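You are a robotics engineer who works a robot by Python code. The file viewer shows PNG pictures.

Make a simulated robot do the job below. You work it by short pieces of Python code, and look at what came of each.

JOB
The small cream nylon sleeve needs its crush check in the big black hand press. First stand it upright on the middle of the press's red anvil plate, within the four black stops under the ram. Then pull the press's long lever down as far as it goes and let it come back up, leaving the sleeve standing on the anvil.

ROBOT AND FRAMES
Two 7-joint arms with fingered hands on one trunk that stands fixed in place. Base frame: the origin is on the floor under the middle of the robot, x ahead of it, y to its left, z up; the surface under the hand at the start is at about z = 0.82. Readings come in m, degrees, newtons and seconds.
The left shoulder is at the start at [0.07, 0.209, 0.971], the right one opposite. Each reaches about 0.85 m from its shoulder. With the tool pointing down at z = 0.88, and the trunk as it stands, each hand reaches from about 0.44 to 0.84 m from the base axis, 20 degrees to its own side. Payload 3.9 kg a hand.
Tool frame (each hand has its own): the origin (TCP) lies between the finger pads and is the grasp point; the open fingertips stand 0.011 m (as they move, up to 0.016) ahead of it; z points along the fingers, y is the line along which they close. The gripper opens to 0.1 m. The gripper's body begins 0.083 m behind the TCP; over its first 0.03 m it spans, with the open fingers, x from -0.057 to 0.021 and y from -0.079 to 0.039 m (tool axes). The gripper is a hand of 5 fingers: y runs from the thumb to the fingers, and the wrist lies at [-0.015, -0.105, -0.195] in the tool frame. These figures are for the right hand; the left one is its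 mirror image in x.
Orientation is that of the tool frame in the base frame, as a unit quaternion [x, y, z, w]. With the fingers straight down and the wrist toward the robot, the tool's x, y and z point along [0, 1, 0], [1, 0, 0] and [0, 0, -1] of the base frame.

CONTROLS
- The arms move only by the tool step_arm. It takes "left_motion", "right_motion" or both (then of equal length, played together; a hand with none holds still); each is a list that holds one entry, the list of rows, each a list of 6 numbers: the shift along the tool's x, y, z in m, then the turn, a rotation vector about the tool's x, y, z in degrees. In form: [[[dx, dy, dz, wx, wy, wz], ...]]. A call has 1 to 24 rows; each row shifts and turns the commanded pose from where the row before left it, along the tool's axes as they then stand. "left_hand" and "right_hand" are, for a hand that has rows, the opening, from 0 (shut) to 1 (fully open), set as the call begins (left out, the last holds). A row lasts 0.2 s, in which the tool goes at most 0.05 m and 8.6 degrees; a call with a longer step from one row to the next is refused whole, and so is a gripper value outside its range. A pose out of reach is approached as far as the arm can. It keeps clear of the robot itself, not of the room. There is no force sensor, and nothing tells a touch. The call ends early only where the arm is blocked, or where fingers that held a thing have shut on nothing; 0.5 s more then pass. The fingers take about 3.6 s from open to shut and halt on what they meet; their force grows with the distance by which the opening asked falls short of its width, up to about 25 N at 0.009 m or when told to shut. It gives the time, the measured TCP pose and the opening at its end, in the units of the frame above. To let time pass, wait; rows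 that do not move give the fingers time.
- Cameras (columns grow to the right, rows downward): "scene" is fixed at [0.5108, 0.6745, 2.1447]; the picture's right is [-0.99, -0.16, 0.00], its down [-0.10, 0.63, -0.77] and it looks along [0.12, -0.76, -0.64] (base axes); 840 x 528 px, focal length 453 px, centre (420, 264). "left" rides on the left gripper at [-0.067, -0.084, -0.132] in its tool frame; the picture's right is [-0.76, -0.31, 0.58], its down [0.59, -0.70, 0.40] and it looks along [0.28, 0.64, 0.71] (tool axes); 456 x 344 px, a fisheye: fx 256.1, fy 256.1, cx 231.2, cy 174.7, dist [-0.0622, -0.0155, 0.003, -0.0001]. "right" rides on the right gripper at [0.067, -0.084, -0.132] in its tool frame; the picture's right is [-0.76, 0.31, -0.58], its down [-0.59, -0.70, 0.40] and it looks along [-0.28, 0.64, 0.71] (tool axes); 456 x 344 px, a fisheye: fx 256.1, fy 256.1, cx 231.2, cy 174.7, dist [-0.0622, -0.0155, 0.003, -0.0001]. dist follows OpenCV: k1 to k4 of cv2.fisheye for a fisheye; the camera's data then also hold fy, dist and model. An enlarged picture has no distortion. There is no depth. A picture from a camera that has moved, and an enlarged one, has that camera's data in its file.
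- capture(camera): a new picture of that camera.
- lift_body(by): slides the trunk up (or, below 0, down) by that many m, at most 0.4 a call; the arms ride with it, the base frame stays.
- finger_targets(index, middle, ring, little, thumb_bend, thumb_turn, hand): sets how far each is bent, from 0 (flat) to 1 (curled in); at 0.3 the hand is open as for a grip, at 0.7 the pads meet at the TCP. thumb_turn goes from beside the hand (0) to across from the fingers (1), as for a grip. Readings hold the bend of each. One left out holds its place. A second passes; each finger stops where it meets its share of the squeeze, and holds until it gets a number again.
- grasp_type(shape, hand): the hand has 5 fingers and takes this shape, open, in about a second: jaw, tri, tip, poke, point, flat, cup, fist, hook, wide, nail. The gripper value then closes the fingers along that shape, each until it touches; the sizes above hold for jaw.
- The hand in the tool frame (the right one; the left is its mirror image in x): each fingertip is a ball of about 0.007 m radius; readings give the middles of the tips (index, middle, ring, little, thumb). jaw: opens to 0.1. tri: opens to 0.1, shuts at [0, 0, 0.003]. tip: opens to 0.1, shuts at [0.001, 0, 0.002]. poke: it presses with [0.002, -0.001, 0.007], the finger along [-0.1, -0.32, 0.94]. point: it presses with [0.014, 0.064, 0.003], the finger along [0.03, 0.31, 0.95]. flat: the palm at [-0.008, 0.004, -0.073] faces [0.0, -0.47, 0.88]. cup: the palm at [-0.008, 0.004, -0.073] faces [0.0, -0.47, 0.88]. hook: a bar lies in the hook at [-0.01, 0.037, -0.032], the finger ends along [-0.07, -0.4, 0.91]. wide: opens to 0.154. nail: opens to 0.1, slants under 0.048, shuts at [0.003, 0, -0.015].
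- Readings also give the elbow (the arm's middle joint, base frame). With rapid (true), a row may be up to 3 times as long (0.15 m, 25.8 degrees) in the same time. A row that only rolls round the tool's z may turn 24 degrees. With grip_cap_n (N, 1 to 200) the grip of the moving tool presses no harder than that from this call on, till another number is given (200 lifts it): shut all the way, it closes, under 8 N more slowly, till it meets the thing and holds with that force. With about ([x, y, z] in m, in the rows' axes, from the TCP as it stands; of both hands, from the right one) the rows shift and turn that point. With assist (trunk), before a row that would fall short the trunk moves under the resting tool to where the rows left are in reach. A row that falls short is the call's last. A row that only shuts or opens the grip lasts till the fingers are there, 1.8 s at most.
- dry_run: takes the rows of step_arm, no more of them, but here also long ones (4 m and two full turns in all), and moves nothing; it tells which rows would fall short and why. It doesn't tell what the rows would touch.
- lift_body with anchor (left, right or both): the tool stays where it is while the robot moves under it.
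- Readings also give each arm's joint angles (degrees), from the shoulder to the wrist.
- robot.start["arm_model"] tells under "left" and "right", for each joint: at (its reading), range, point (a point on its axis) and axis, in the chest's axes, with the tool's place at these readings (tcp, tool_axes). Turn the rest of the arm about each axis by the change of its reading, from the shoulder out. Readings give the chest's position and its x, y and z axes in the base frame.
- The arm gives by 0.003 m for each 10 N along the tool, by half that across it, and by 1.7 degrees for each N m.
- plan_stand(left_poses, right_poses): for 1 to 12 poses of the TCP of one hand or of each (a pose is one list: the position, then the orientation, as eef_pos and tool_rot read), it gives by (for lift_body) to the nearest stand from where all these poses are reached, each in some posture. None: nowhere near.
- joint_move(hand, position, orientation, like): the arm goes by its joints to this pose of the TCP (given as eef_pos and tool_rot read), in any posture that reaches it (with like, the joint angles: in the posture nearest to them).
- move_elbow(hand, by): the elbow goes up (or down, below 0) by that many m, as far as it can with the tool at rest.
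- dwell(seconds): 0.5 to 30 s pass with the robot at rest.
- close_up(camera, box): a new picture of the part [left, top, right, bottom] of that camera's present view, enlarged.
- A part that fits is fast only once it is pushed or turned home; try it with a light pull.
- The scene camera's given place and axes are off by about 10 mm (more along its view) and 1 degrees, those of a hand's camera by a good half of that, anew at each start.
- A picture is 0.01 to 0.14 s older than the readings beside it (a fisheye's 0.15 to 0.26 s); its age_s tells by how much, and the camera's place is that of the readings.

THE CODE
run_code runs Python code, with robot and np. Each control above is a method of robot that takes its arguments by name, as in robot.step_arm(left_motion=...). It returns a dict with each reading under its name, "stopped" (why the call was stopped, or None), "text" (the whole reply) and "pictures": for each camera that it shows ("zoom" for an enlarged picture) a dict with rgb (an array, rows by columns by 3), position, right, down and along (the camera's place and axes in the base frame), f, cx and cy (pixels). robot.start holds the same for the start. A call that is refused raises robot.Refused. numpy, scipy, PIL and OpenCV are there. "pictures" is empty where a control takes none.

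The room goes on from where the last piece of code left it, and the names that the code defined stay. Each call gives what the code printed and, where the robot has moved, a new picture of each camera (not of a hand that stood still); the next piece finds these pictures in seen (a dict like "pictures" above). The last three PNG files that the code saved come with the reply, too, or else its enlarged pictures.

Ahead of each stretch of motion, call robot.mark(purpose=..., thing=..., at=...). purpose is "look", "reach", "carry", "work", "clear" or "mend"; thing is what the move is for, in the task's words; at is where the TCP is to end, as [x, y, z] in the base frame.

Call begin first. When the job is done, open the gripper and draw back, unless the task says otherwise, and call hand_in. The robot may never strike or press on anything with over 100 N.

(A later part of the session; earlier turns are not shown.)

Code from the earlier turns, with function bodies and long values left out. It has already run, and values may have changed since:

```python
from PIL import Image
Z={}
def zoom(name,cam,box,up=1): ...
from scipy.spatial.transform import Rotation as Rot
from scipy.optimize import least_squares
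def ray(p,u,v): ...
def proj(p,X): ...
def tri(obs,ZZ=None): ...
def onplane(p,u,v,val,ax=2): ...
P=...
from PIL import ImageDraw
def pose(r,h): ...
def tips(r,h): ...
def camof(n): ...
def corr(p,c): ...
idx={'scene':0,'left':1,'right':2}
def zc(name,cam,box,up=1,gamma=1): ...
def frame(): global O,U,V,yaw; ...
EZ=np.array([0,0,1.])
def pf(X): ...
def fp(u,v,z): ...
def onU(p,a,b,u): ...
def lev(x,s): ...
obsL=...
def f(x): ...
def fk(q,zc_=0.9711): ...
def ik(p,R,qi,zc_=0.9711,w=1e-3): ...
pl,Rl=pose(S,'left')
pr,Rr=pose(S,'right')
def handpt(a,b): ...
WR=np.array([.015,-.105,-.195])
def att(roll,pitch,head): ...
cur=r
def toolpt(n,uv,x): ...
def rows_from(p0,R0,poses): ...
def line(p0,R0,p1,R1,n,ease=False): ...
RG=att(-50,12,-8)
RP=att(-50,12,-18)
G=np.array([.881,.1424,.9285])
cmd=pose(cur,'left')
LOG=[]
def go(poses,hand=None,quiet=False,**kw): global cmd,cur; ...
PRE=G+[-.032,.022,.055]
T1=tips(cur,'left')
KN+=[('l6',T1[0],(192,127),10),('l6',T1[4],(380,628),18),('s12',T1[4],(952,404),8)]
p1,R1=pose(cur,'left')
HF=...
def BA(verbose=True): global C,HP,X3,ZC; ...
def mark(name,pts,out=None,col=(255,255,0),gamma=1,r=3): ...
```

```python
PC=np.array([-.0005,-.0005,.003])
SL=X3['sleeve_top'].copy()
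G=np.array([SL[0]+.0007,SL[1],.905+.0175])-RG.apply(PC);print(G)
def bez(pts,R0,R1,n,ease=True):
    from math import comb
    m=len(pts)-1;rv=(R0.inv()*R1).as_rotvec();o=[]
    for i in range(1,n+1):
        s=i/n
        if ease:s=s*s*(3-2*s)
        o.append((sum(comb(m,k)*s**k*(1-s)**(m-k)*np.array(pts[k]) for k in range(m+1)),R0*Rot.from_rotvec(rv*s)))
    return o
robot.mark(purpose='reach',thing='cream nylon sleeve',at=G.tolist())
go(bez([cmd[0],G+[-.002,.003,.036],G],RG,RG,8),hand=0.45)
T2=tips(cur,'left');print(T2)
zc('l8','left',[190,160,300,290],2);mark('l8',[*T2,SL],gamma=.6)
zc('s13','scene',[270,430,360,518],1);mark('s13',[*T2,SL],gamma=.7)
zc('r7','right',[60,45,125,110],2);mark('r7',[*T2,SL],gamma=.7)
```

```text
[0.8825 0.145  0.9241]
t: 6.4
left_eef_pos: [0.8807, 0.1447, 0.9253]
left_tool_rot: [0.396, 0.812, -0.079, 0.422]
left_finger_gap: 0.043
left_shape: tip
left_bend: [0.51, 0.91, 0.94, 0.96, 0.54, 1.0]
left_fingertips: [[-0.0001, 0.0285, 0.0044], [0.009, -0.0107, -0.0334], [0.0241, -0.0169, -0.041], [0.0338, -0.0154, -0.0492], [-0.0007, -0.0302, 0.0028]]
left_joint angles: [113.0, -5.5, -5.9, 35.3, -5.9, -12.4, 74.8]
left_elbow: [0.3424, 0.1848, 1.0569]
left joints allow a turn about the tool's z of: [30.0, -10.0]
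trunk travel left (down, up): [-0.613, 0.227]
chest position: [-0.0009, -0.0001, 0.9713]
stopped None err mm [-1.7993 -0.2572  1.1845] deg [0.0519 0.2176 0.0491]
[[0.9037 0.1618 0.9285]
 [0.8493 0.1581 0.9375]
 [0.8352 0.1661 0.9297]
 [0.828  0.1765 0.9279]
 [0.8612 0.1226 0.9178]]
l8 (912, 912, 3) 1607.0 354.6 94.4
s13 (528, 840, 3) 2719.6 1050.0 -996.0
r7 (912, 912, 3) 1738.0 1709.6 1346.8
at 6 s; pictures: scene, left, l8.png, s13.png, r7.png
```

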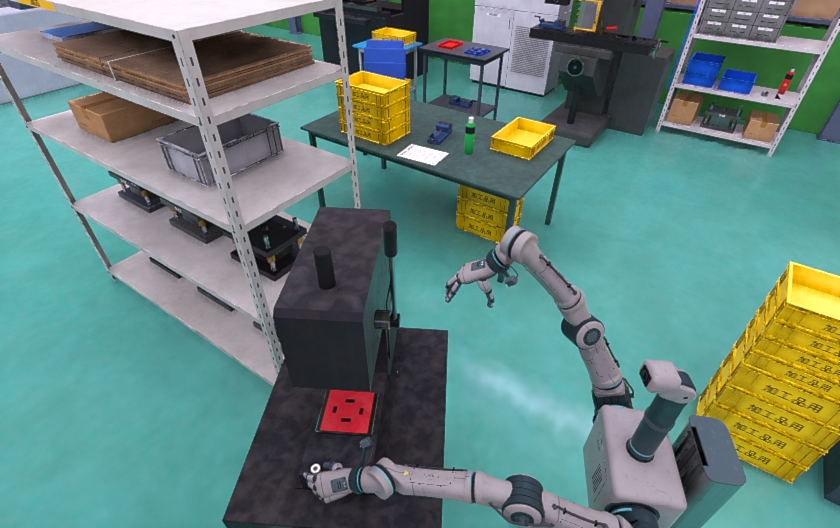

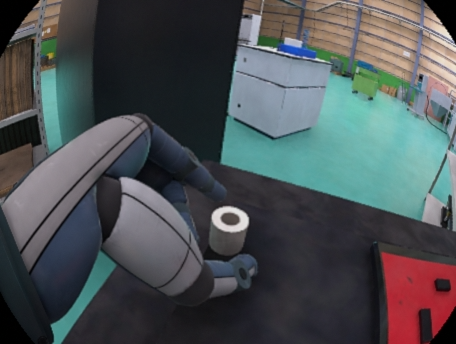

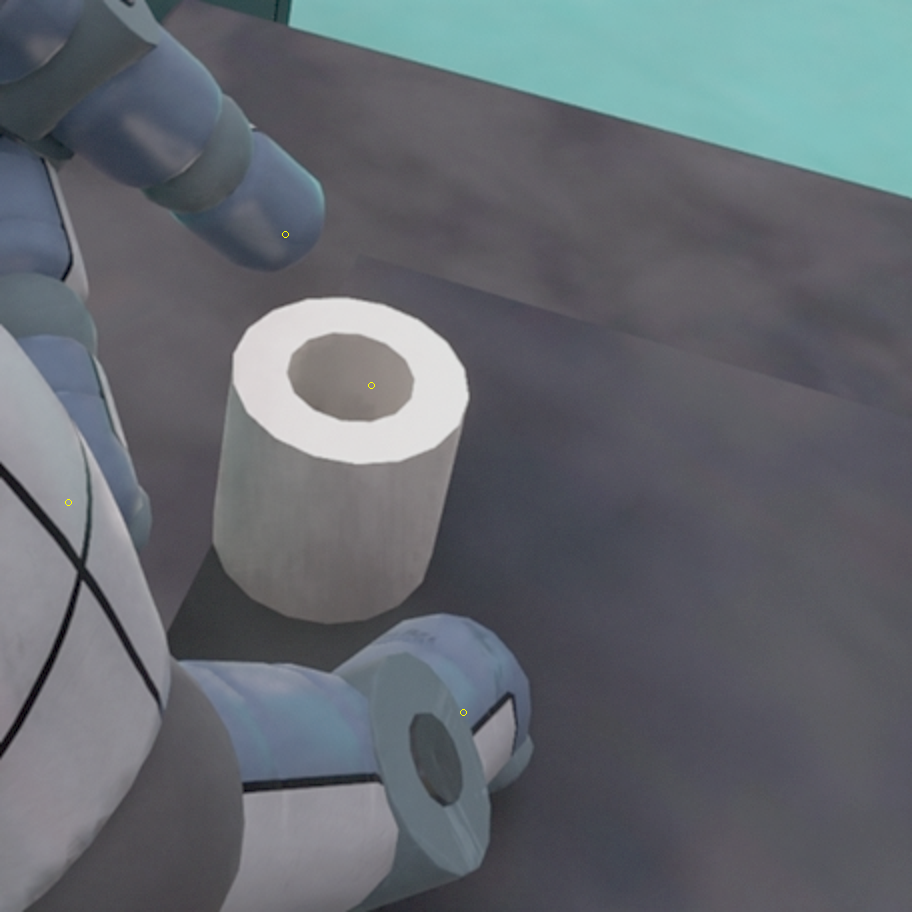

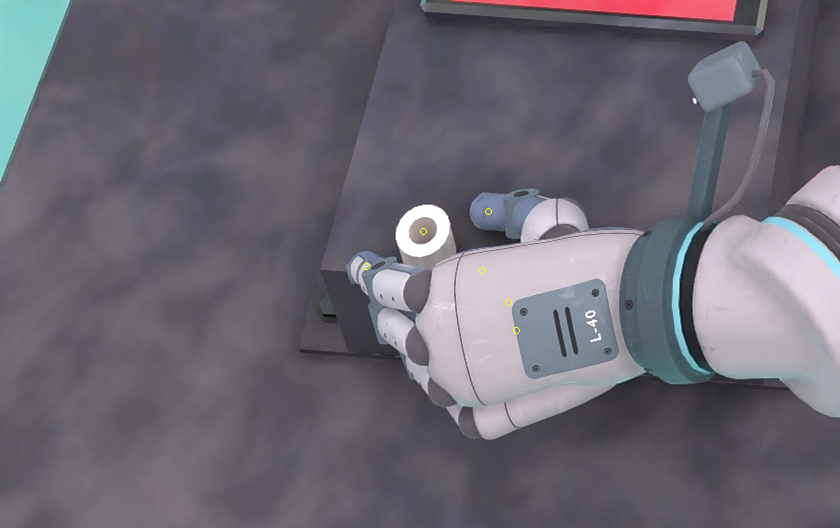

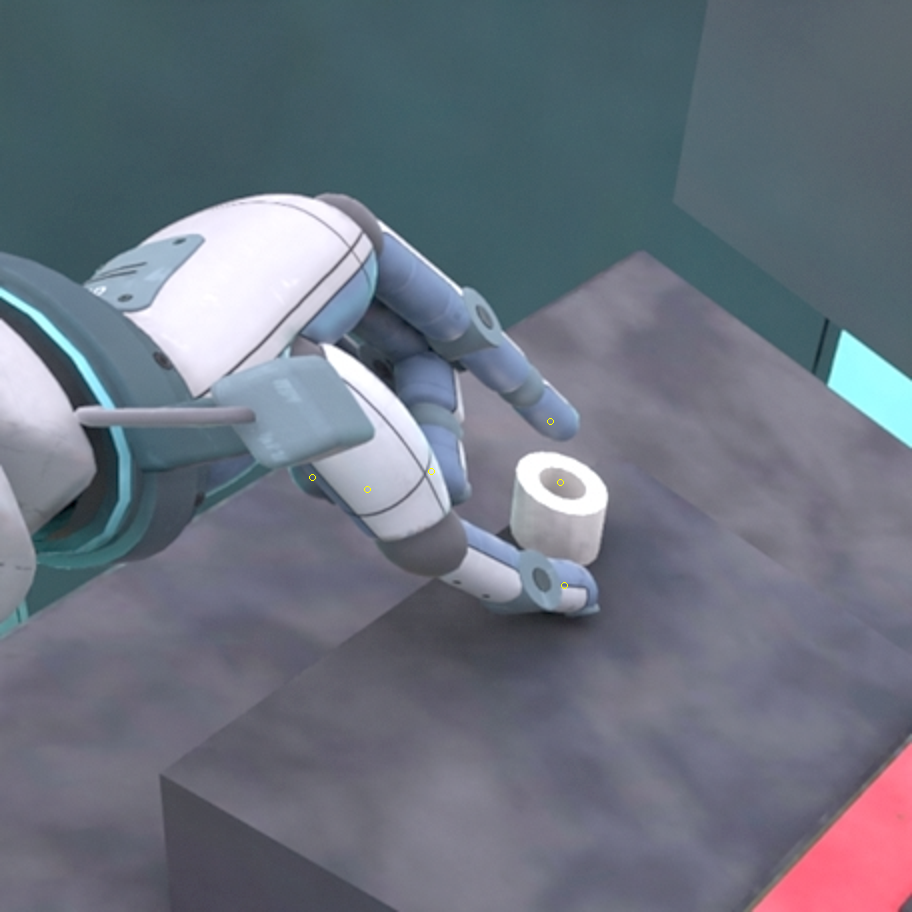

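```python
G2=G+[0,0,-.001]
robot.mark(purpose='reach',thing='cream nylon sleeve',at=G2.tolist())
go([(G2,RG)]*6,hand=0.0,grip_cap_n=7)
T3=tips(cur,'left');print(T3)
zc('l9','left',[190,160,300,290],2);mark('l9',[*T3,SL],gamma=.6)
zc('s14','scene',[270,430,360,518],1);mark('s14',[*T3,SL],gamma=.7)
zc('r8','right',[60,45,125,110],2);mark('r8',[*T3,SL],gamma=.7)
```

```text
t: 8.8
left_eef_pos: [0.8821, 0.1458, 0.9223]
left_tool_rot: [0.396, 0.812, -0.079, 0.421]
left_finger_gap: 0.0244
left_shape: tip
left_bend: [0.62, 0.96, 0.98, 1.0, 0.61, 1.0]
left_fingertips: [[-0.0002, 0.0154, 0.0036], [0.0094, -0.0136, -0.0398], [0.0222, -0.019, -0.0481], [0.0318, -0.017, -0.0561], [-0.0014, -0.0191, 0.0027]]
left_joint angles: [112.9, -5.6, -6.1, 35.4, -6.0, -12.3, 74.9]
left_elbow: [0.346, 0.1831, 1.0549]
left joints allow a turn about the tool's z of: [30.0, -10.0]
trunk travel left (down, up): [-0.613, 0.227]
chest position: [0.0007, -0.0007, 0.9698]
stopped None err mm [-0.3993  0.8428 -0.8155] deg [0.0974 0.3106 0.0401]
[[0.8953 0.1544 0.9233]
 [0.8446 0.1604 0.9377]
 [0.8314 0.168  0.9323]
 [0.8246 0.1786 0.9306]
 [0.8707 0.1309 0.9177]]
l9 (912, 912, 3) 1607.0 354.6 94.4
s14 (528, 840, 3) 2719.6 1050.0 -996.0
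r8 (912, 912, 3) 1738.0 1709.6 1346.8
at 9 s; pictures: scene, left, l9.png, s14.png, r8.png
```

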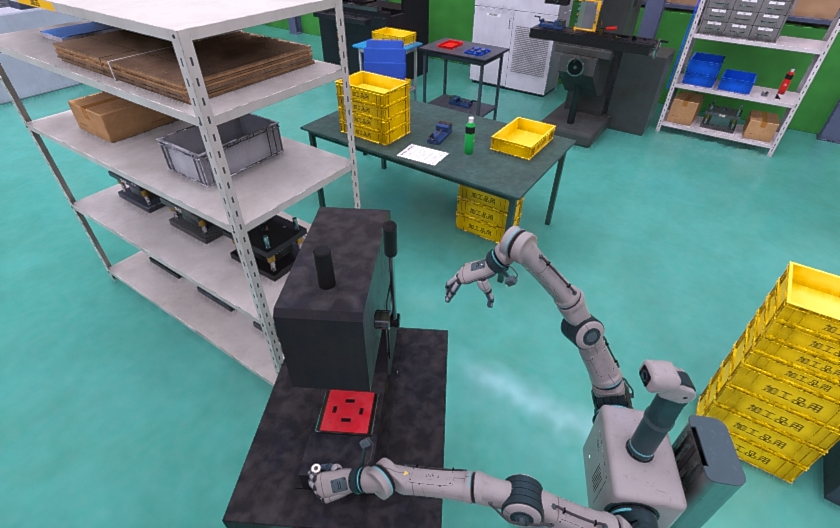

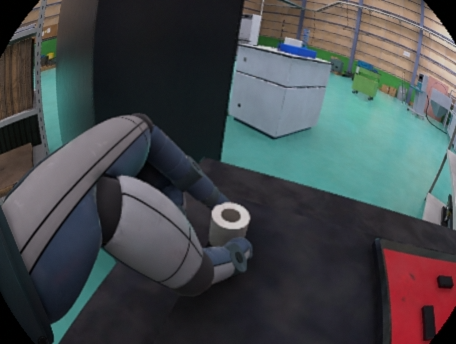

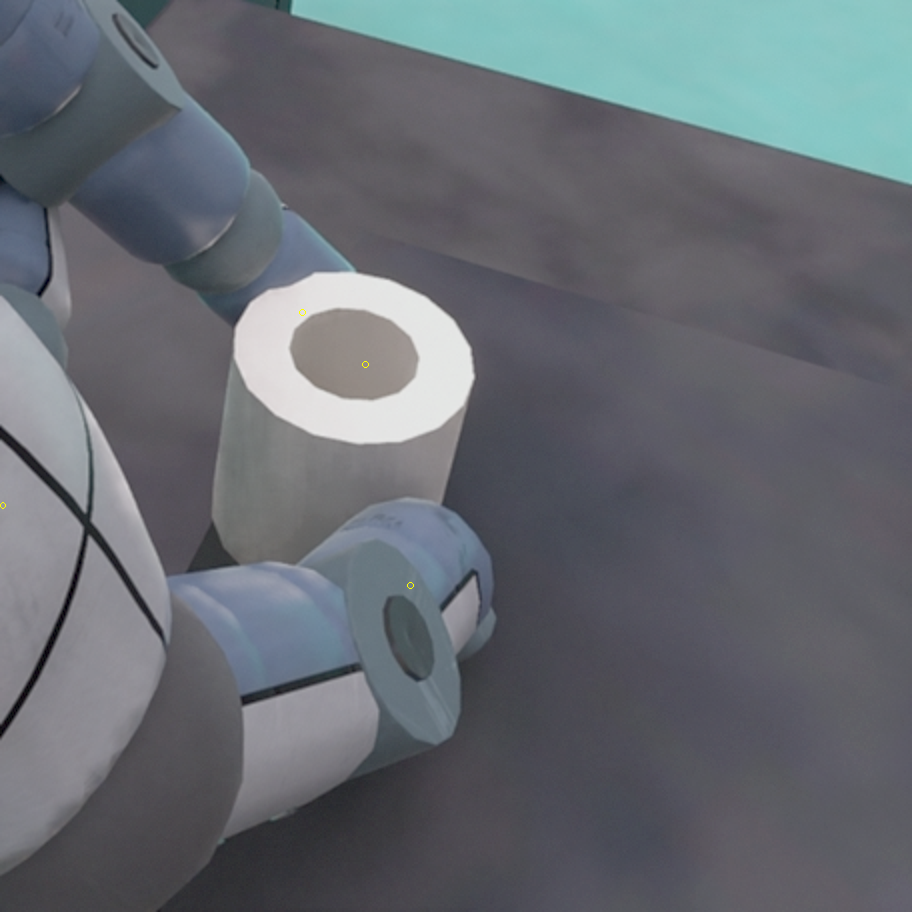

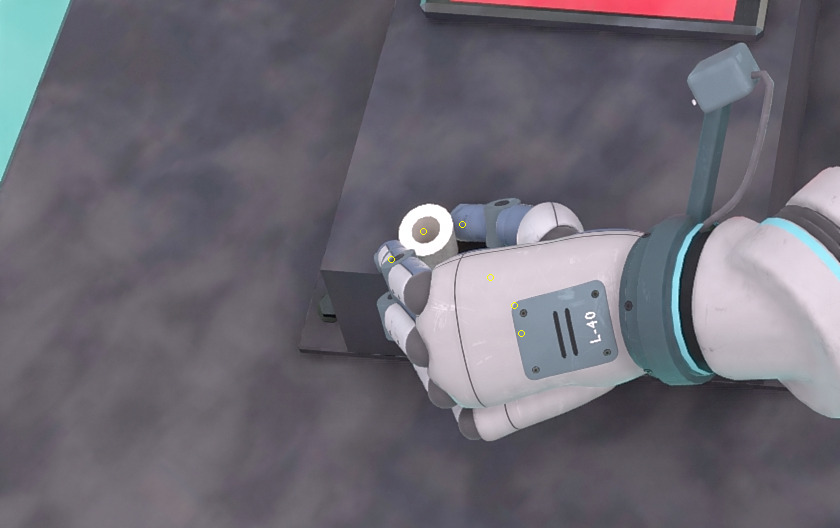

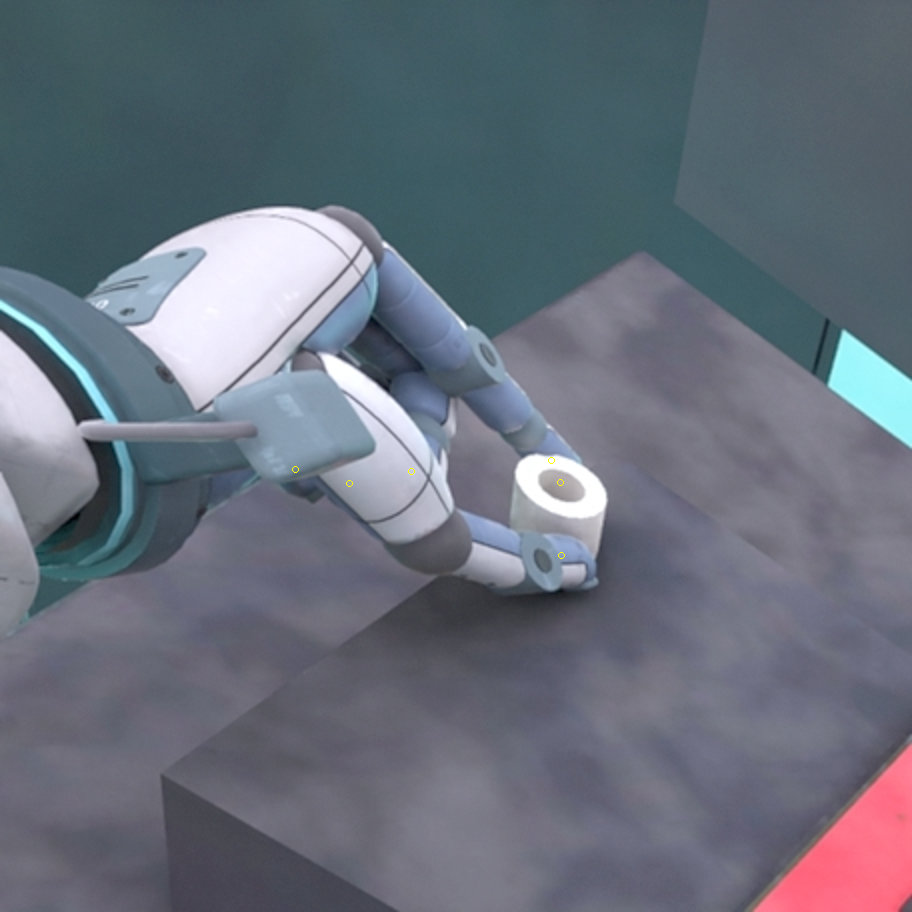

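```python
st,e=tri({'l9':(354,353),'s14':(426,229),'r8':(561,485)},ZC);print(st,e)
off=RG.inv().apply(np.array([.8822,.1424,.9305])-G2);print(off)
dz=O[2]-X3['base_nl'][2];print(dz)
PL=np.array([O[0],O[1],.9305+dz])-RP.apply(off);print(PL)
H=PL+[0,0,.009]
path=bez([G2,G2+[0,0,.045],G2+[-.003,-.02,.045],PL+[0,.035,.03],PL+[0,0,.028],H],RG,RP,18)
print(np.array([pf(p) for p,_ in path]))
dr=robot.dry_run(left_motion=rows_from(*cmd,path))['text'];print(dr)
if dr.startswith('every row'):
    robot.mark(purpose='carry',thing='cream nylon sleeve',at=PL.tolist())
    go(path)
    zc('l10','left',[160,150,320,310],2);mark('l10',[O,O+[0,0,.0345]],gamma=.7)
    zc('s15','scene',[305,370,395,458],1);mark('s15',[O,O+[0,0,.0345]],gamma=.7)
    zc('r9','right',[95,75,180,160],2);mark('r9',[O,O+[0,0,.0345]],gamma=.7)
```

```text
[0.8822 0.1426 0.9322] [0.0014 0.0004 0.0012]
[-0.0069 -0.0004 -0.0036]
0.01525132533379392
[ 0.853  -0.0487  0.9384]
[[0.0507 0.1918 0.9251]
 [0.0506 0.1916 0.9303]
 [0.0503 0.1904 0.9375]
 [0.0494 0.1872 0.9452]
 [0.0474 0.1803 0.9523]
 [0.044  0.1683 0.9581]
 [0.039  0.1507 0.9622]
 [0.0326 0.1279 0.9647]
 [0.0254 0.1019 0.9659]
 [0.0183 0.0753 0.9658]
 [0.012  0.0511 0.9648]
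 [0.0072 0.0315 0.9628]
 [0.0039 0.0175 0.9601]
 [0.0021 0.0089 0.9569]
 [0.0013 0.0045 0.9535]
 [0.0011 0.0028 0.9504]
 [0.001  0.0024 0.9482]
 [0.001  0.0024 0.9474]]
every row is in reach
left fingertips at the last pose, as now bent (base frame): [[0.867, -0.041, 0.947], [0.818, -0.028, 0.962], [0.806, -0.017, 0.955], [0.802, -0.006, 0.954], [0.839, -0.061, 0.941]]
t: 12.8
left_eef_pos: [0.8529, -0.0479, 0.9464]
left_tool_rot: [0.466, 0.773, -0.116, 0.415]
left_finger_gap: 0.0263
left_shape: tip
left_bend: [0.63, 0.97, 0.98, 1.0, 0.61, 1.0]
left_fingertips: [[-0.0002, 0.0154, 0.0036], [0.0087, -0.0134, -0.0416], [0.0222, -0.019, -0.0481], [0.0318, -0.017, -0.0561], [-0.0019, -0.0195, 0.003]]
left_joint angles: [109.1, -20.4, -8.1, 22.8, -2.3, -22.7, 83.8]
left_elbow: [0.3356, 0.1116, 1.0315]
left joints allow a turn about the tool's z of: [30.0, 0.0]
trunk travel left (down, up): [-0.613, 0.227]
chest position: [0.0008, -0.0007, 0.9698]
stopped None err mm [-0.088   0.7818 -0.9669] deg [-0.0201  0.0248 -0.0956]
l10 (912, 912, 3) 1224.0 400.0 128.2
s15 (528, 840, 3) 2719.6 840.0 -636.0
r9 (912, 912, 3) 2026.6 1324.2 999.8
at 13 s; pictures: scene, left, l10.png, s15.png, r9.png
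```

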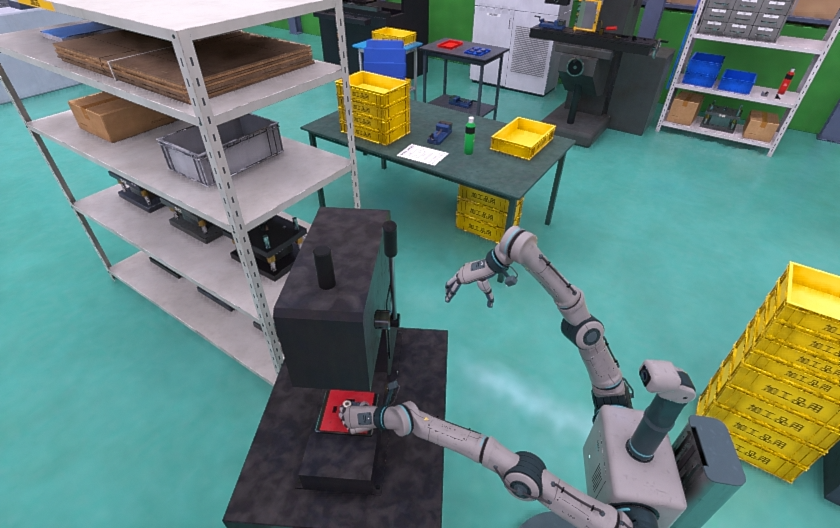

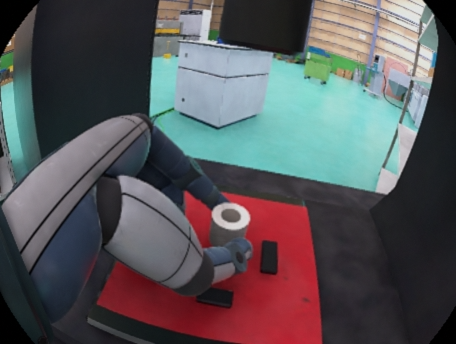

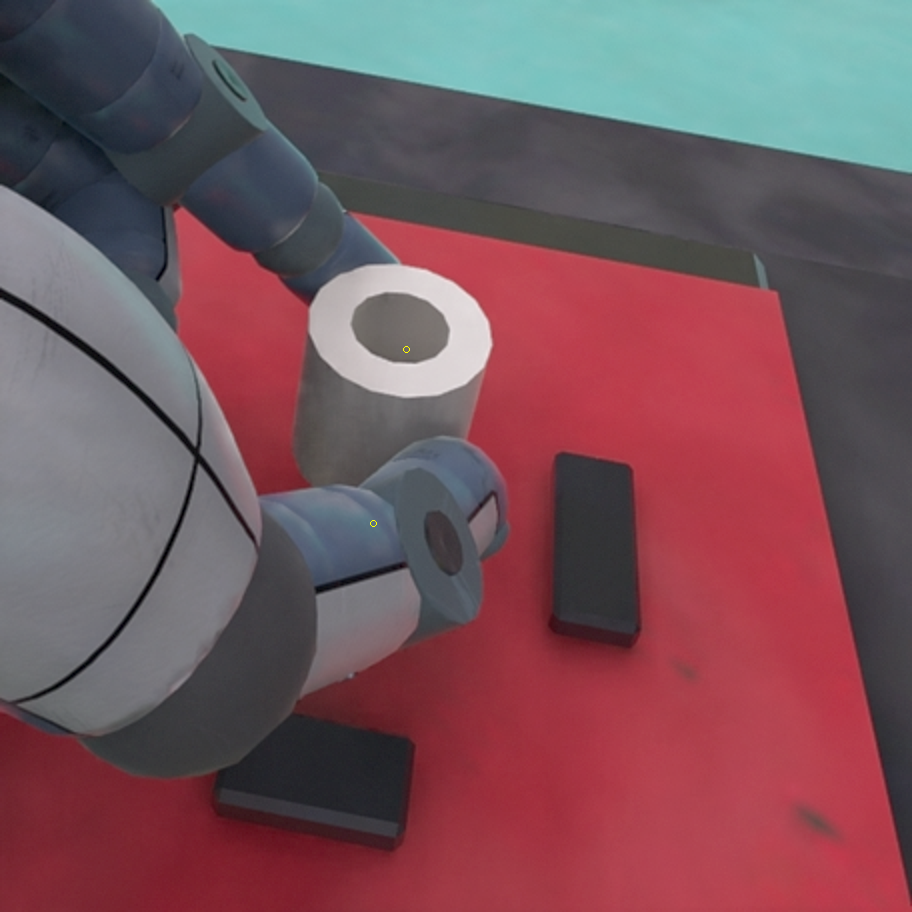

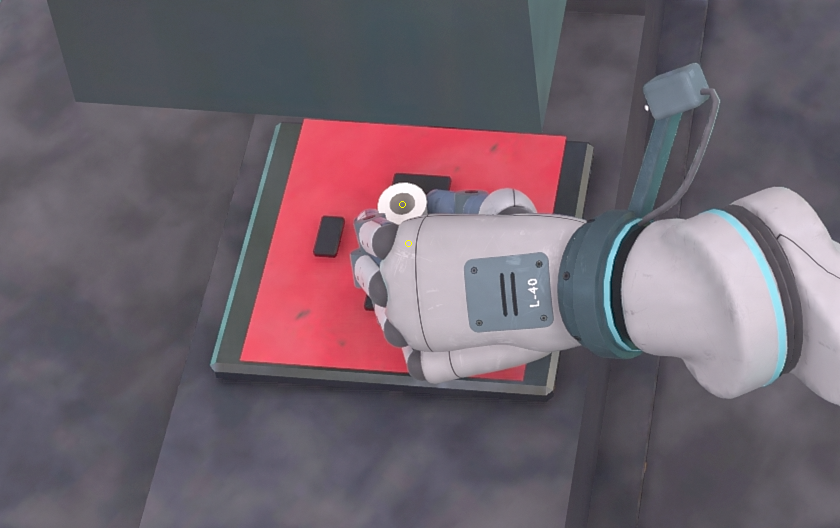

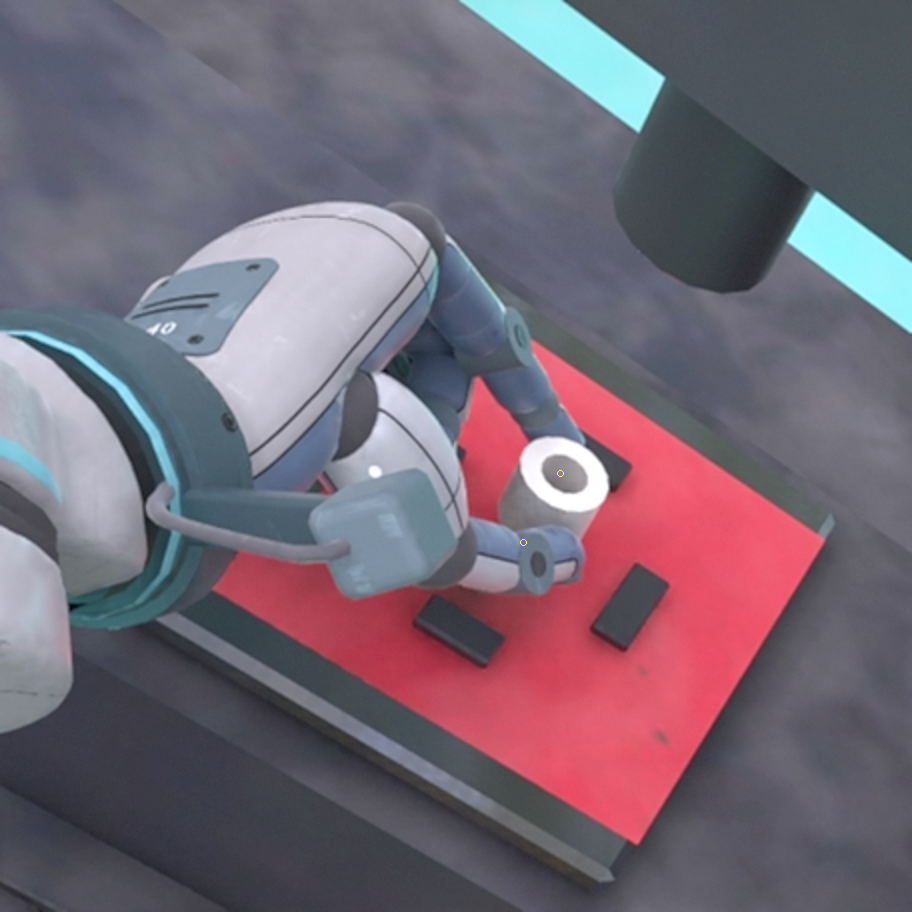

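```python
print(pf(tri({'s15':(402,204),'r9':(564,473)},ZC)[0]))
PL2=PL+[-.0003,.0003,-.0006]
robot.mark(purpose='carry',thing='cream nylon sleeve',at=PL2.tolist())
go(line(*cmd,PL2,RP,4,True))
zc('l11','left',[160,150,320,310],2);mark('l11',[O,O+[0,0,.0255]],gamma=.7)
zc('s16','scene',[305,370,395,458],1);mark('s16',[O,O+[0,0,.0255]],gamma=.7)
zc('r10','right',[95,75,180,160],2);mark('r10',[O,O+[0,0,.0255]],gamma=.7)
```

```text
[ 0.0004 -0.0006  0.9549]
t: 13.9
left_eef_pos: [0.8539, -0.0482, 0.9354]
left_tool_rot: [0.466, 0.773, -0.116, 0.415]
left_finger_gap: 0.0263
left_shape: tip
left_bend: [0.63, 0.97, 0.98, 1.0, 0.61, 1.0]
left_fingertips: [[-0.0002, 0.0154, 0.0036], [0.0087, -0.0134, -0.0416], [0.0222, -0.019, -0.0481], [0.0318, -0.017, -0.0561], [-0.0019, -0.0195, 0.003]]
left_joint angles: [109.7, -20.9, -8.9, 25.5, -2.7, -20.3, 84.2]
left_elbow: [0.3348, 0.111, 1.0367]
left joints allow a turn about the tool's z of: [30.0, 0.0]
trunk travel left (down, up): [-0.613, 0.227]
chest position: [0.0008, -0.0007, 0.9698]
stopped None err mm [ 1.212   0.1818 -2.3669] deg [-0.0201  0.0248 -0.0956]
l11 (912, 912, 3) 1224.0 400.0 128.2
s16 (528, 840, 3) 2719.6 840.0 -636.0
r10 (912, 912, 3) 2026.6 1324.2 999.8
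at 14 s; pictures: scene, left, l11.png, s16.png, r10.png
```

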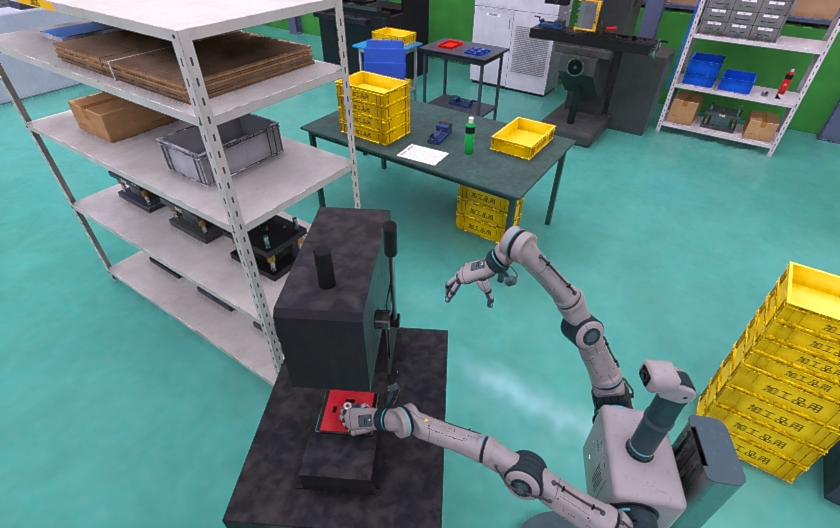

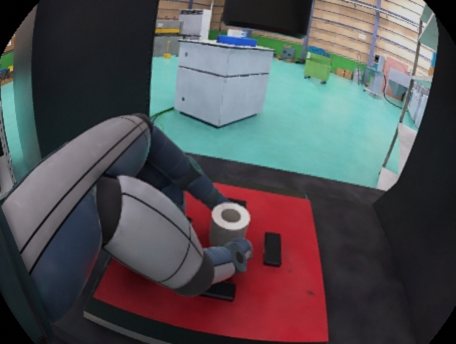

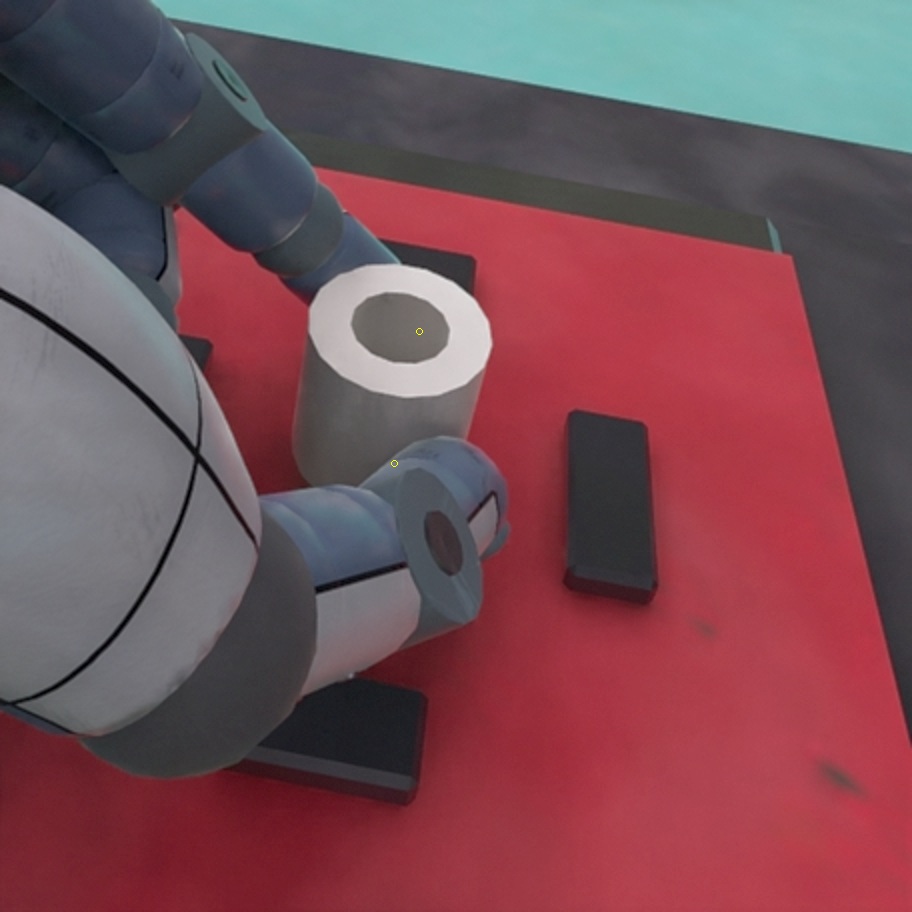

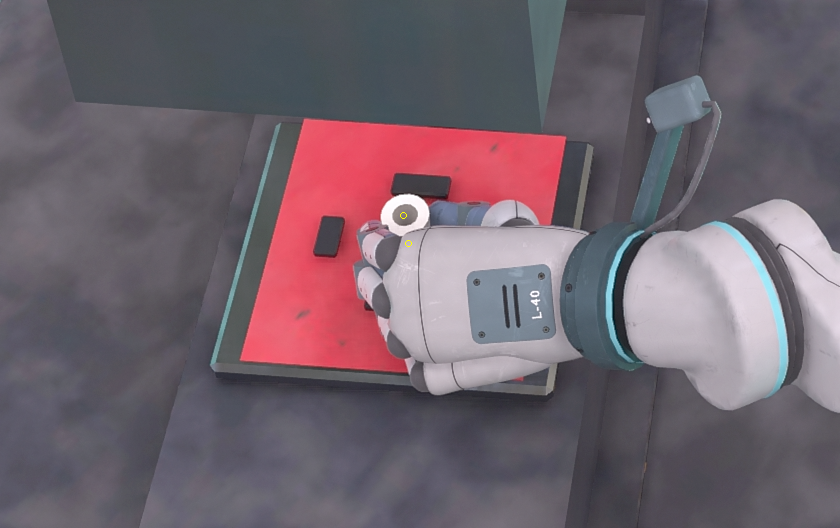

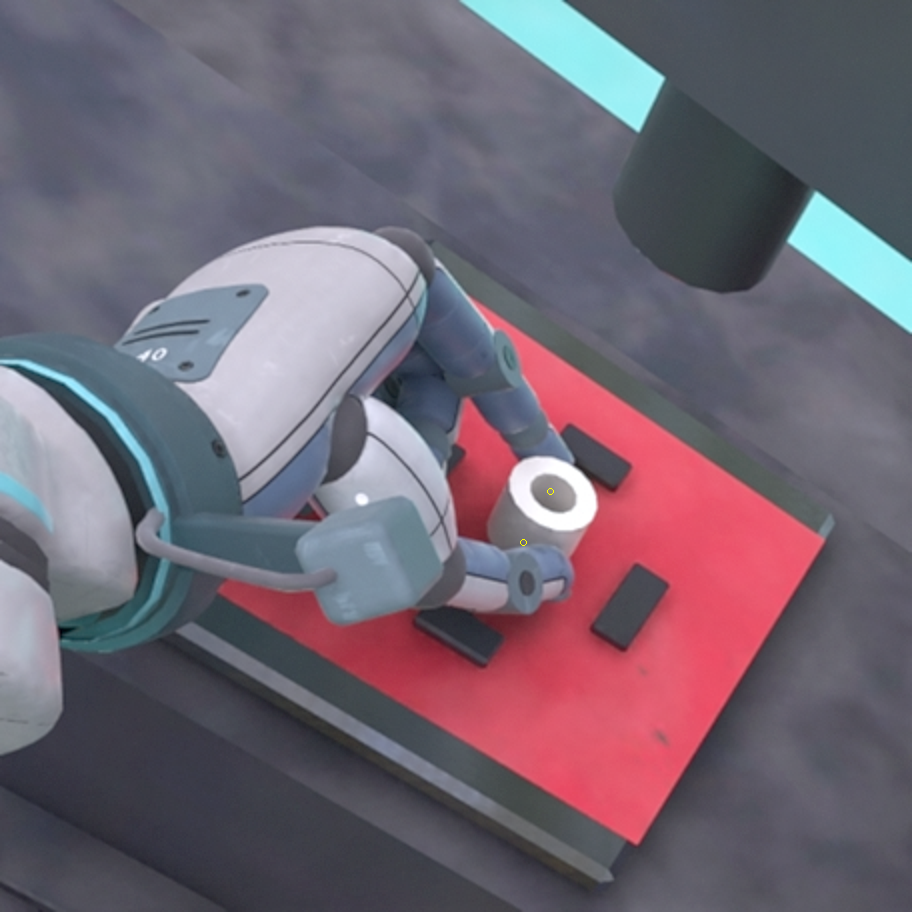

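```python
PL3=PL2+[0,0,-.0004]
robot.mark(purpose='clear',thing='cream nylon sleeve',at=PL3.tolist())
go([(PL3,RP)]*4,hand=0.43)
T4=tips(cur,'left');print(np.array([pf(t) for t in T4]))
zc('l12','left',[160,150,320,310],2);mark('l12',[O,O+[0,0,.0255]],gamma=.7)
zc('s17','scene',[305,370,395,458],1);mark('s17',[O,O+[0,0,.0255]],gamma=.7)
```

```text
t: 19.8
left_eef_pos: [0.8514, -0.049, 0.9372]
left_tool_rot: [0.465, 0.774, -0.115, 0.415]
left_finger_gap: 0.0344
left_shape: tip
left_bend: [0.51, 0.91, 0.93, 0.96, 0.54, 1.0]
left_fingertips: [[0.0004, 0.0288, 0.0043], [0.0089, -0.0121, -0.0329], [0.024, -0.0166, -0.0403], [0.0329, -0.0157, -0.0494], [0.0001, -0.0285, 0.0029]]
left_joint angles: [110.1, -20.9, -8.7, 26.0, -2.6, -20.1, 84.0]
left_elbow: [0.3338, 0.1092, 1.0346]
left joints allow a turn about the tool's z of: [30.0, 0.0]
trunk travel left (down, up): [-0.613, 0.227]
chest position: [0.0002, -0.0006, 0.9698]
stopped None err mm [-1.288  -0.6182 -0.1669] deg [0.0341 0.0323 0.0938]
[[ 0.0263  0.0129  0.9402]
 [-0.0281  0.0228  0.9487]
 [-0.0378  0.035   0.9411]
 [-0.0427  0.0468  0.9404]
 [-0.024  -0.0124  0.9294]]
l12 (912, 912, 3) 1224.0 400.0 128.2
s17 (528, 840, 3) 2719.6 840.0 -636.0
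at 20 s; pictures: scene, left, l12.png, s17.png
```

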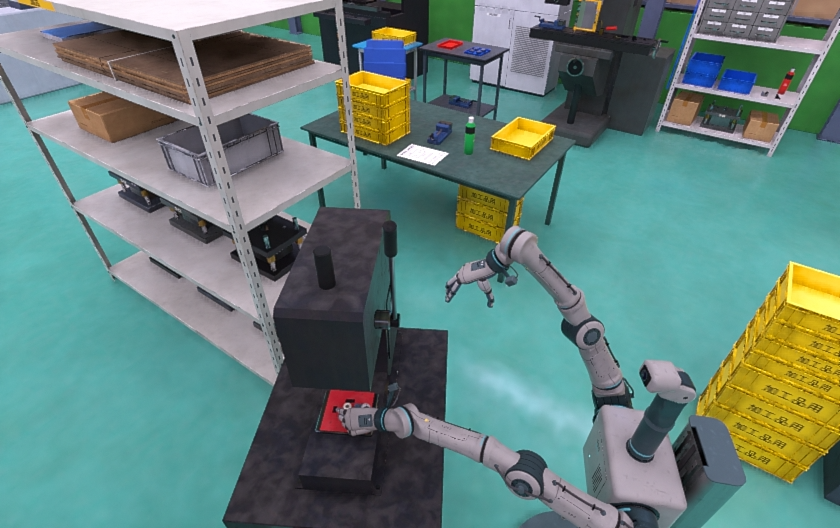

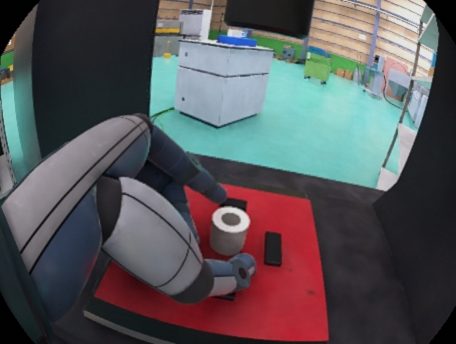

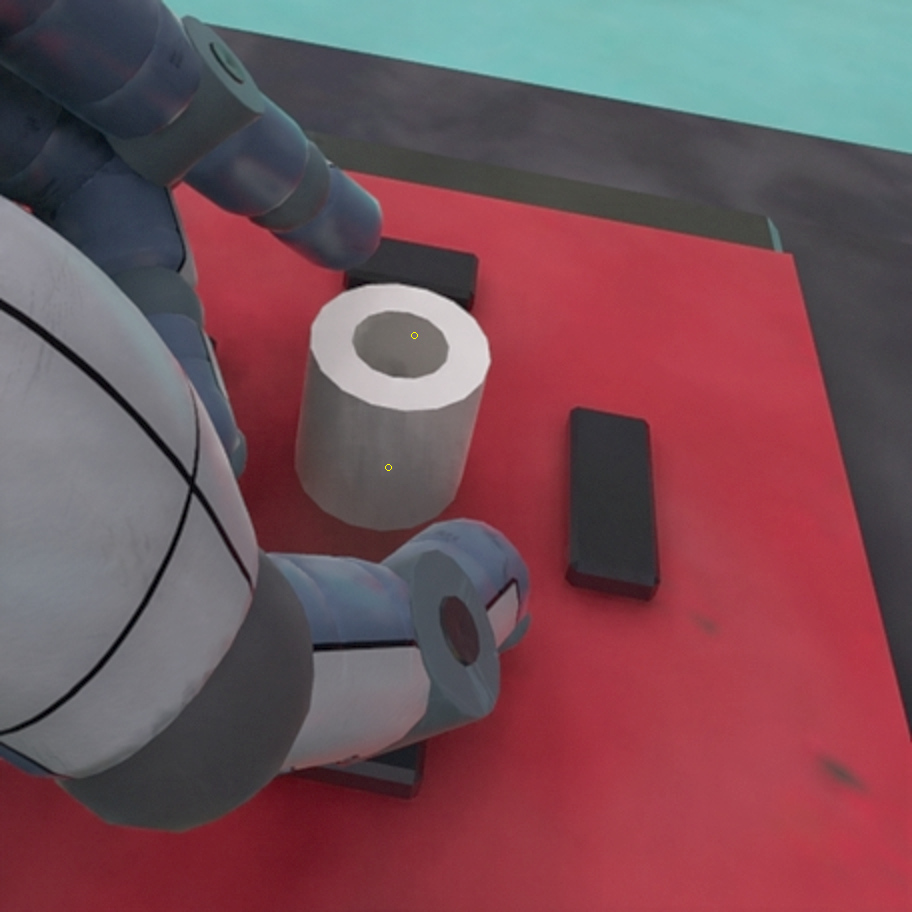

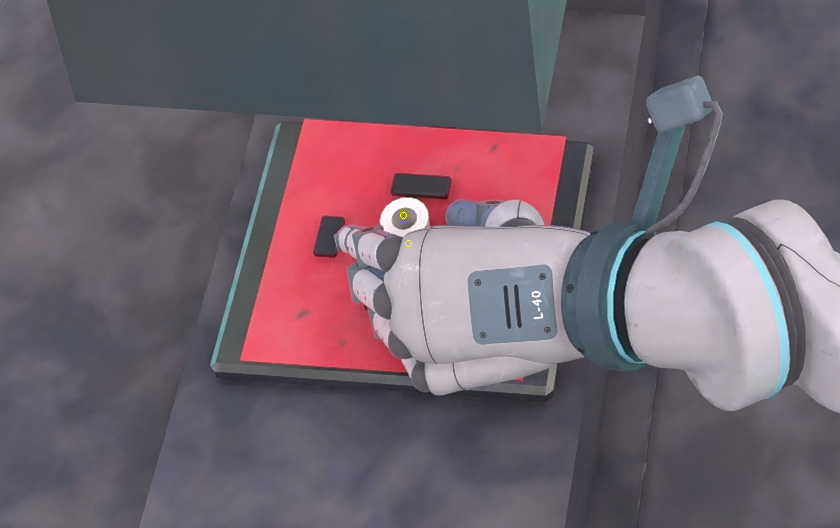

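```python
hp=pf(X3['hub']);print(hp)
def f(x):
    r=[]
    for i,(n,a,b) in enumerate(obsL): r+=list((proj(ZC[n],lev(x,x[5+i]))-(a,b))/ZC[n]['f']*1000)
    r+=list((x[1:3]-hp[1:])*5000)
    return r
s=least_squares(f,[-.149,-.03,1.304,.36,0,.02,.06,.1,.06,.06,.02,.02,.15,.25,.33]);print(s.x,np.degrees(s.x[3]),s.fun)
LV=s.x;print(lev(LV,LV[-1]),lev(LV,LV[-2]))
def lpose(th,beta=25,s=.36,u=None,hb=(0,0,-.02),ob=0):
    u=LV[0]+LV[4]*s if u is None else u
    t_,b=np.radians(th),np.radians(beta)
    a=np.sin(t_)*V+np.cos(t_)*EZ;t=np.cos(t_)*V-np.sin(t_)*EZ
    R=Rot.from_matrix(np.array([a,-np.cos(b)*t+np.sin(b)*U,np.cos(b)*U+np.sin(b)*t]).T)
    R=Rot.from_rotvec(-t*np.radians(ob))*R
    return fp(u,LV[1],LV[2])+s*a-R.apply(hb),R
ZT=.9711+.22
for beta in (15,25,35):
    q=np.array([140,0,10,30,0,-40,0.]);print('beta',beta)
    for th in (20,35,50,70,90,110,130,150,170):
        p,R=lpose(th,beta,ob=2.7);q,e=ik(p,R,q,ZT);w=p+R.apply(WR)
        print(th,p,q.round(0),round(e,3),round(np.linalg.norm(w-[.07,.2087,ZT]),3),fk(q,ZT)[2][3])
```

```text
[-0.1655 -0.0287  1.303 ]
[-0.1516 -0.0289  1.3031  0.3591 -0.0464  0.0162  0.0514  0.0949  0.0619  0.0824  0.0269  0.0108  0.2547  0.3326  0.4217] 20.576569333917227 [-1.6078 -0.2587  0.9248  0.1488  2.3495  0.378  -2.482  -0.3993 -1.4891  0.2992  1.3479 -0.2708  0.9219 -0.0484 -0.3909  0.0205  1.3926 -0.073
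  0.9016 -0.0473 -0.8094  0.3039]
[0.6695 0.0495 1.6979] [0.6769 0.0188 1.6144]
beta 15
20 [0.6936 0.032  1.6405] [156.  -7.  22.  36. -19. -24. -47.] 0.0 0.613 [0.2123 0.1607 1.4388]
35 [0.6849 0.1145 1.5958] [170.  -1.  11.  68.   2.   3. -62.] 0.01 0.553 [0.1486 0.1975 1.4697]
50 [0.6777 0.1827 1.5311] [170.  23.  25.  87.  11.  25. -94.] 0.001 0.494 [0.1433 0.3097 1.4525]
70 [0.6713 0.2435 1.4217] [166.  42.  25. 105. -12.  49. -82.] 0.0 0.427 [0.151  0.3902 1.4018]
90 [0.6692 0.2633 1.2979] [153.  49.  24. 115. -31.  73. -69.] 0.0 0.39 [0.184  0.4172 1.3568]
110 [0.6717 0.2399 1.1748] [132.  42.  28. 114. -41. 100. -56.] 0.0 0.394 [0.2547 0.3893 1.3221]
130 [0.6784 0.1761 1.0671] [110.  27.  36. 103. -42. 119. -43.] 0.0 0.438 [0.3271 0.3226 1.2606]
150 [0.6886 0.0794 0.9879] [ 91.  11.  48.  83. -38. 124. -31.] 0.0 0.508 [0.3574 0.242  1.178 ]
170 [ 0.7011 -0.0383  0.9468] [ 75.  -9.  60.  52. -32. 113. -17.] 0.0 0.588 [0.3367 0.1378 1.1032]
beta 25
20 [0.6921 0.0349 1.6393] [144. -16.   7.  11.  -9. -44. -36.] 0.036 0.628 [0.2543 0.1242 1.398 ]
35 [0.6835 0.117  1.5938] [169. -13.  -1.  61.  -7. -10. -31.] 0.001 0.569 [0.1513 0.1456 1.4619]
50 [0.6763 0.1846 1.5286] [170. -23. -21.  79. -61.  17.  39.] 1.22 0.509 [0.144  0.1059 1.4516]
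70 [0.67   0.2444 1.4186] [170. -23. -21. 102. -25.  37.  10.] 0.592 0.437 [0.144  0.106  1.4516]
90 [0.668  0.2632 1.2946] [162. -23. -19. 115. -12.  57.  10.] 0.0 0.39 [0.1814 0.1049 1.4375]
110 [0.6706 0.2387 1.1717] [147. -22. -12. 116.  -1.  74.  14.] 0.0 0.382 [0.2416 0.1078 1.4015]
130 [0.6775 0.1738 1.0647] [131. -21.  -2. 108.   9.  85.  18.] 0.0 0.417 [0.2927 0.1044 1.3442]
150 [0.6878 0.0765 0.9864] [115. -23.   7.  91.  17.  90.  21.] 0.0 0.482 [0.3212 0.0927 1.2766]
170 [ 0.7002 -0.0416  0.9463] [ 97. -23.  21.  65.  15.  93.  17.] 0.0 0.56 [0.3325 0.0863 1.1958]
beta 35
20 [0.6901 0.0376 1.6382] [144. -19.   8.  11. -19. -50. -24.] 1.552 0.649 [0.252  0.1131 1.3952]
35 [0.6815 0.1193 1.592 ] [165. -15.  -0.  51. -18. -29. -11.] 0.001 0.59 [0.1709 0.1365 1.4529]
50 [0.6744 0.1863 1.5262] [170. -23. -19.  73.  47. -13. -55.] 0.722 0.53 [0.1443 0.1051 1.4512]
70 [0.6682 0.2452 1.4157] [ 170.  -23.  -22.   96.  149.  -21. -133.] 1.237 0.455 [0.1439 0.1064 1.4518]
90 [0.6663 0.2629 1.2916] [ 165.  -23.  -23.  110.  164.  -36. -122.] 2.014 0.399 [0.1659 0.1069 1.4447]
110 [0.669  0.2374 1.1689] [154. -23. -24. 112. 164. -43. -98.] 5.588 0.379 [0.2135 0.1071 1.4213]
130 [0.6759 0.1716 1.0624] [142. -23. -19. 107. 164. -42. -79.] 9.224 0.403 [0.2562 0.105  1.3873]
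150 [0.6863 0.0736 0.9849] [131. -23. -12.  95. 164. -36. -64.] 12.222 0.461 [0.2907 0.1017 1.3451]
170 [ 0.6988 -0.0448  0.9458] [119. -23.  -4.  78. 164. -28. -54.] 14.336 0.537 [0.3178 0.098  1.2925]
at 20 s; pictures: none, as the robot has not moved
```

```python
DN=np.array([0,0,-.22])
RET=np.array([.60,.07,1.08])
def dry(way,short=True):
    t=robot.dry_run(left_motion=rows_from(*cmd,way))['text']
    return '\n'.join(l for l in t.split('\n') if 'fingertips' not in l)
for beta in (0,10,15,20):
    p,R=lpose(20.6,beta,ob=2.7)
    pre=p-R.apply([0,0,.085])
    Rm=RP*Rot.from_rotvec((RP.inv()*R).as_rotvec()*.3)
    way=[(PL3+[-.01,.01,.04],RP),(RET,Rm),(pre+DN,R),(p+DN,R)]+[(lpose(th,beta,ob=2.7)[0]+DN,lpose(th,beta,ob=2.7)[1]) for th in [30,40,50,60,70,80,95,110,125,140,125,110,95,80,70,60,50,40,30,20.6]]
    print(beta,np.degrees((RP.inv()*R).magnitude()),dry(way))
```

```text
0 133.7436761980899 every row is in reach
10 130.2693125337049 left hand would fall short: row 9, 10, 11, 12, 13, 14, 15, 16, 17, 18, 19 (row 9: joint 3, 5 at its end (1 is at the shoulder); short by 0.004 m and 1.0 degrees; another posture of the arm reaches the last pose; with assist the robot looks for a place from which the rows are in reach)
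15 128.66495662023857 left hand would fall short: row 10, 11, 12, 13, 14, 15, 16, 17, 19, 20, 24 (row 10: joint 3, 5 at its end (1 is at the shoulder); short by 0.022 m and 4.0 degrees; another posture of the arm reaches the last pose; with assist the robot looks for a place from which the rows are in reach)
20 127.1552605282791 left hand would fall short: row 13, 14, 15, 16 (row 13: joint 5, 7 at its end (1 is at the shoulder); short by 0.095 m and 15.0 degrees; another posture of the arm reaches the last pose; with assist the robot looks for a place from which the rows are in reach)
at 20 s; pictures: scene
```

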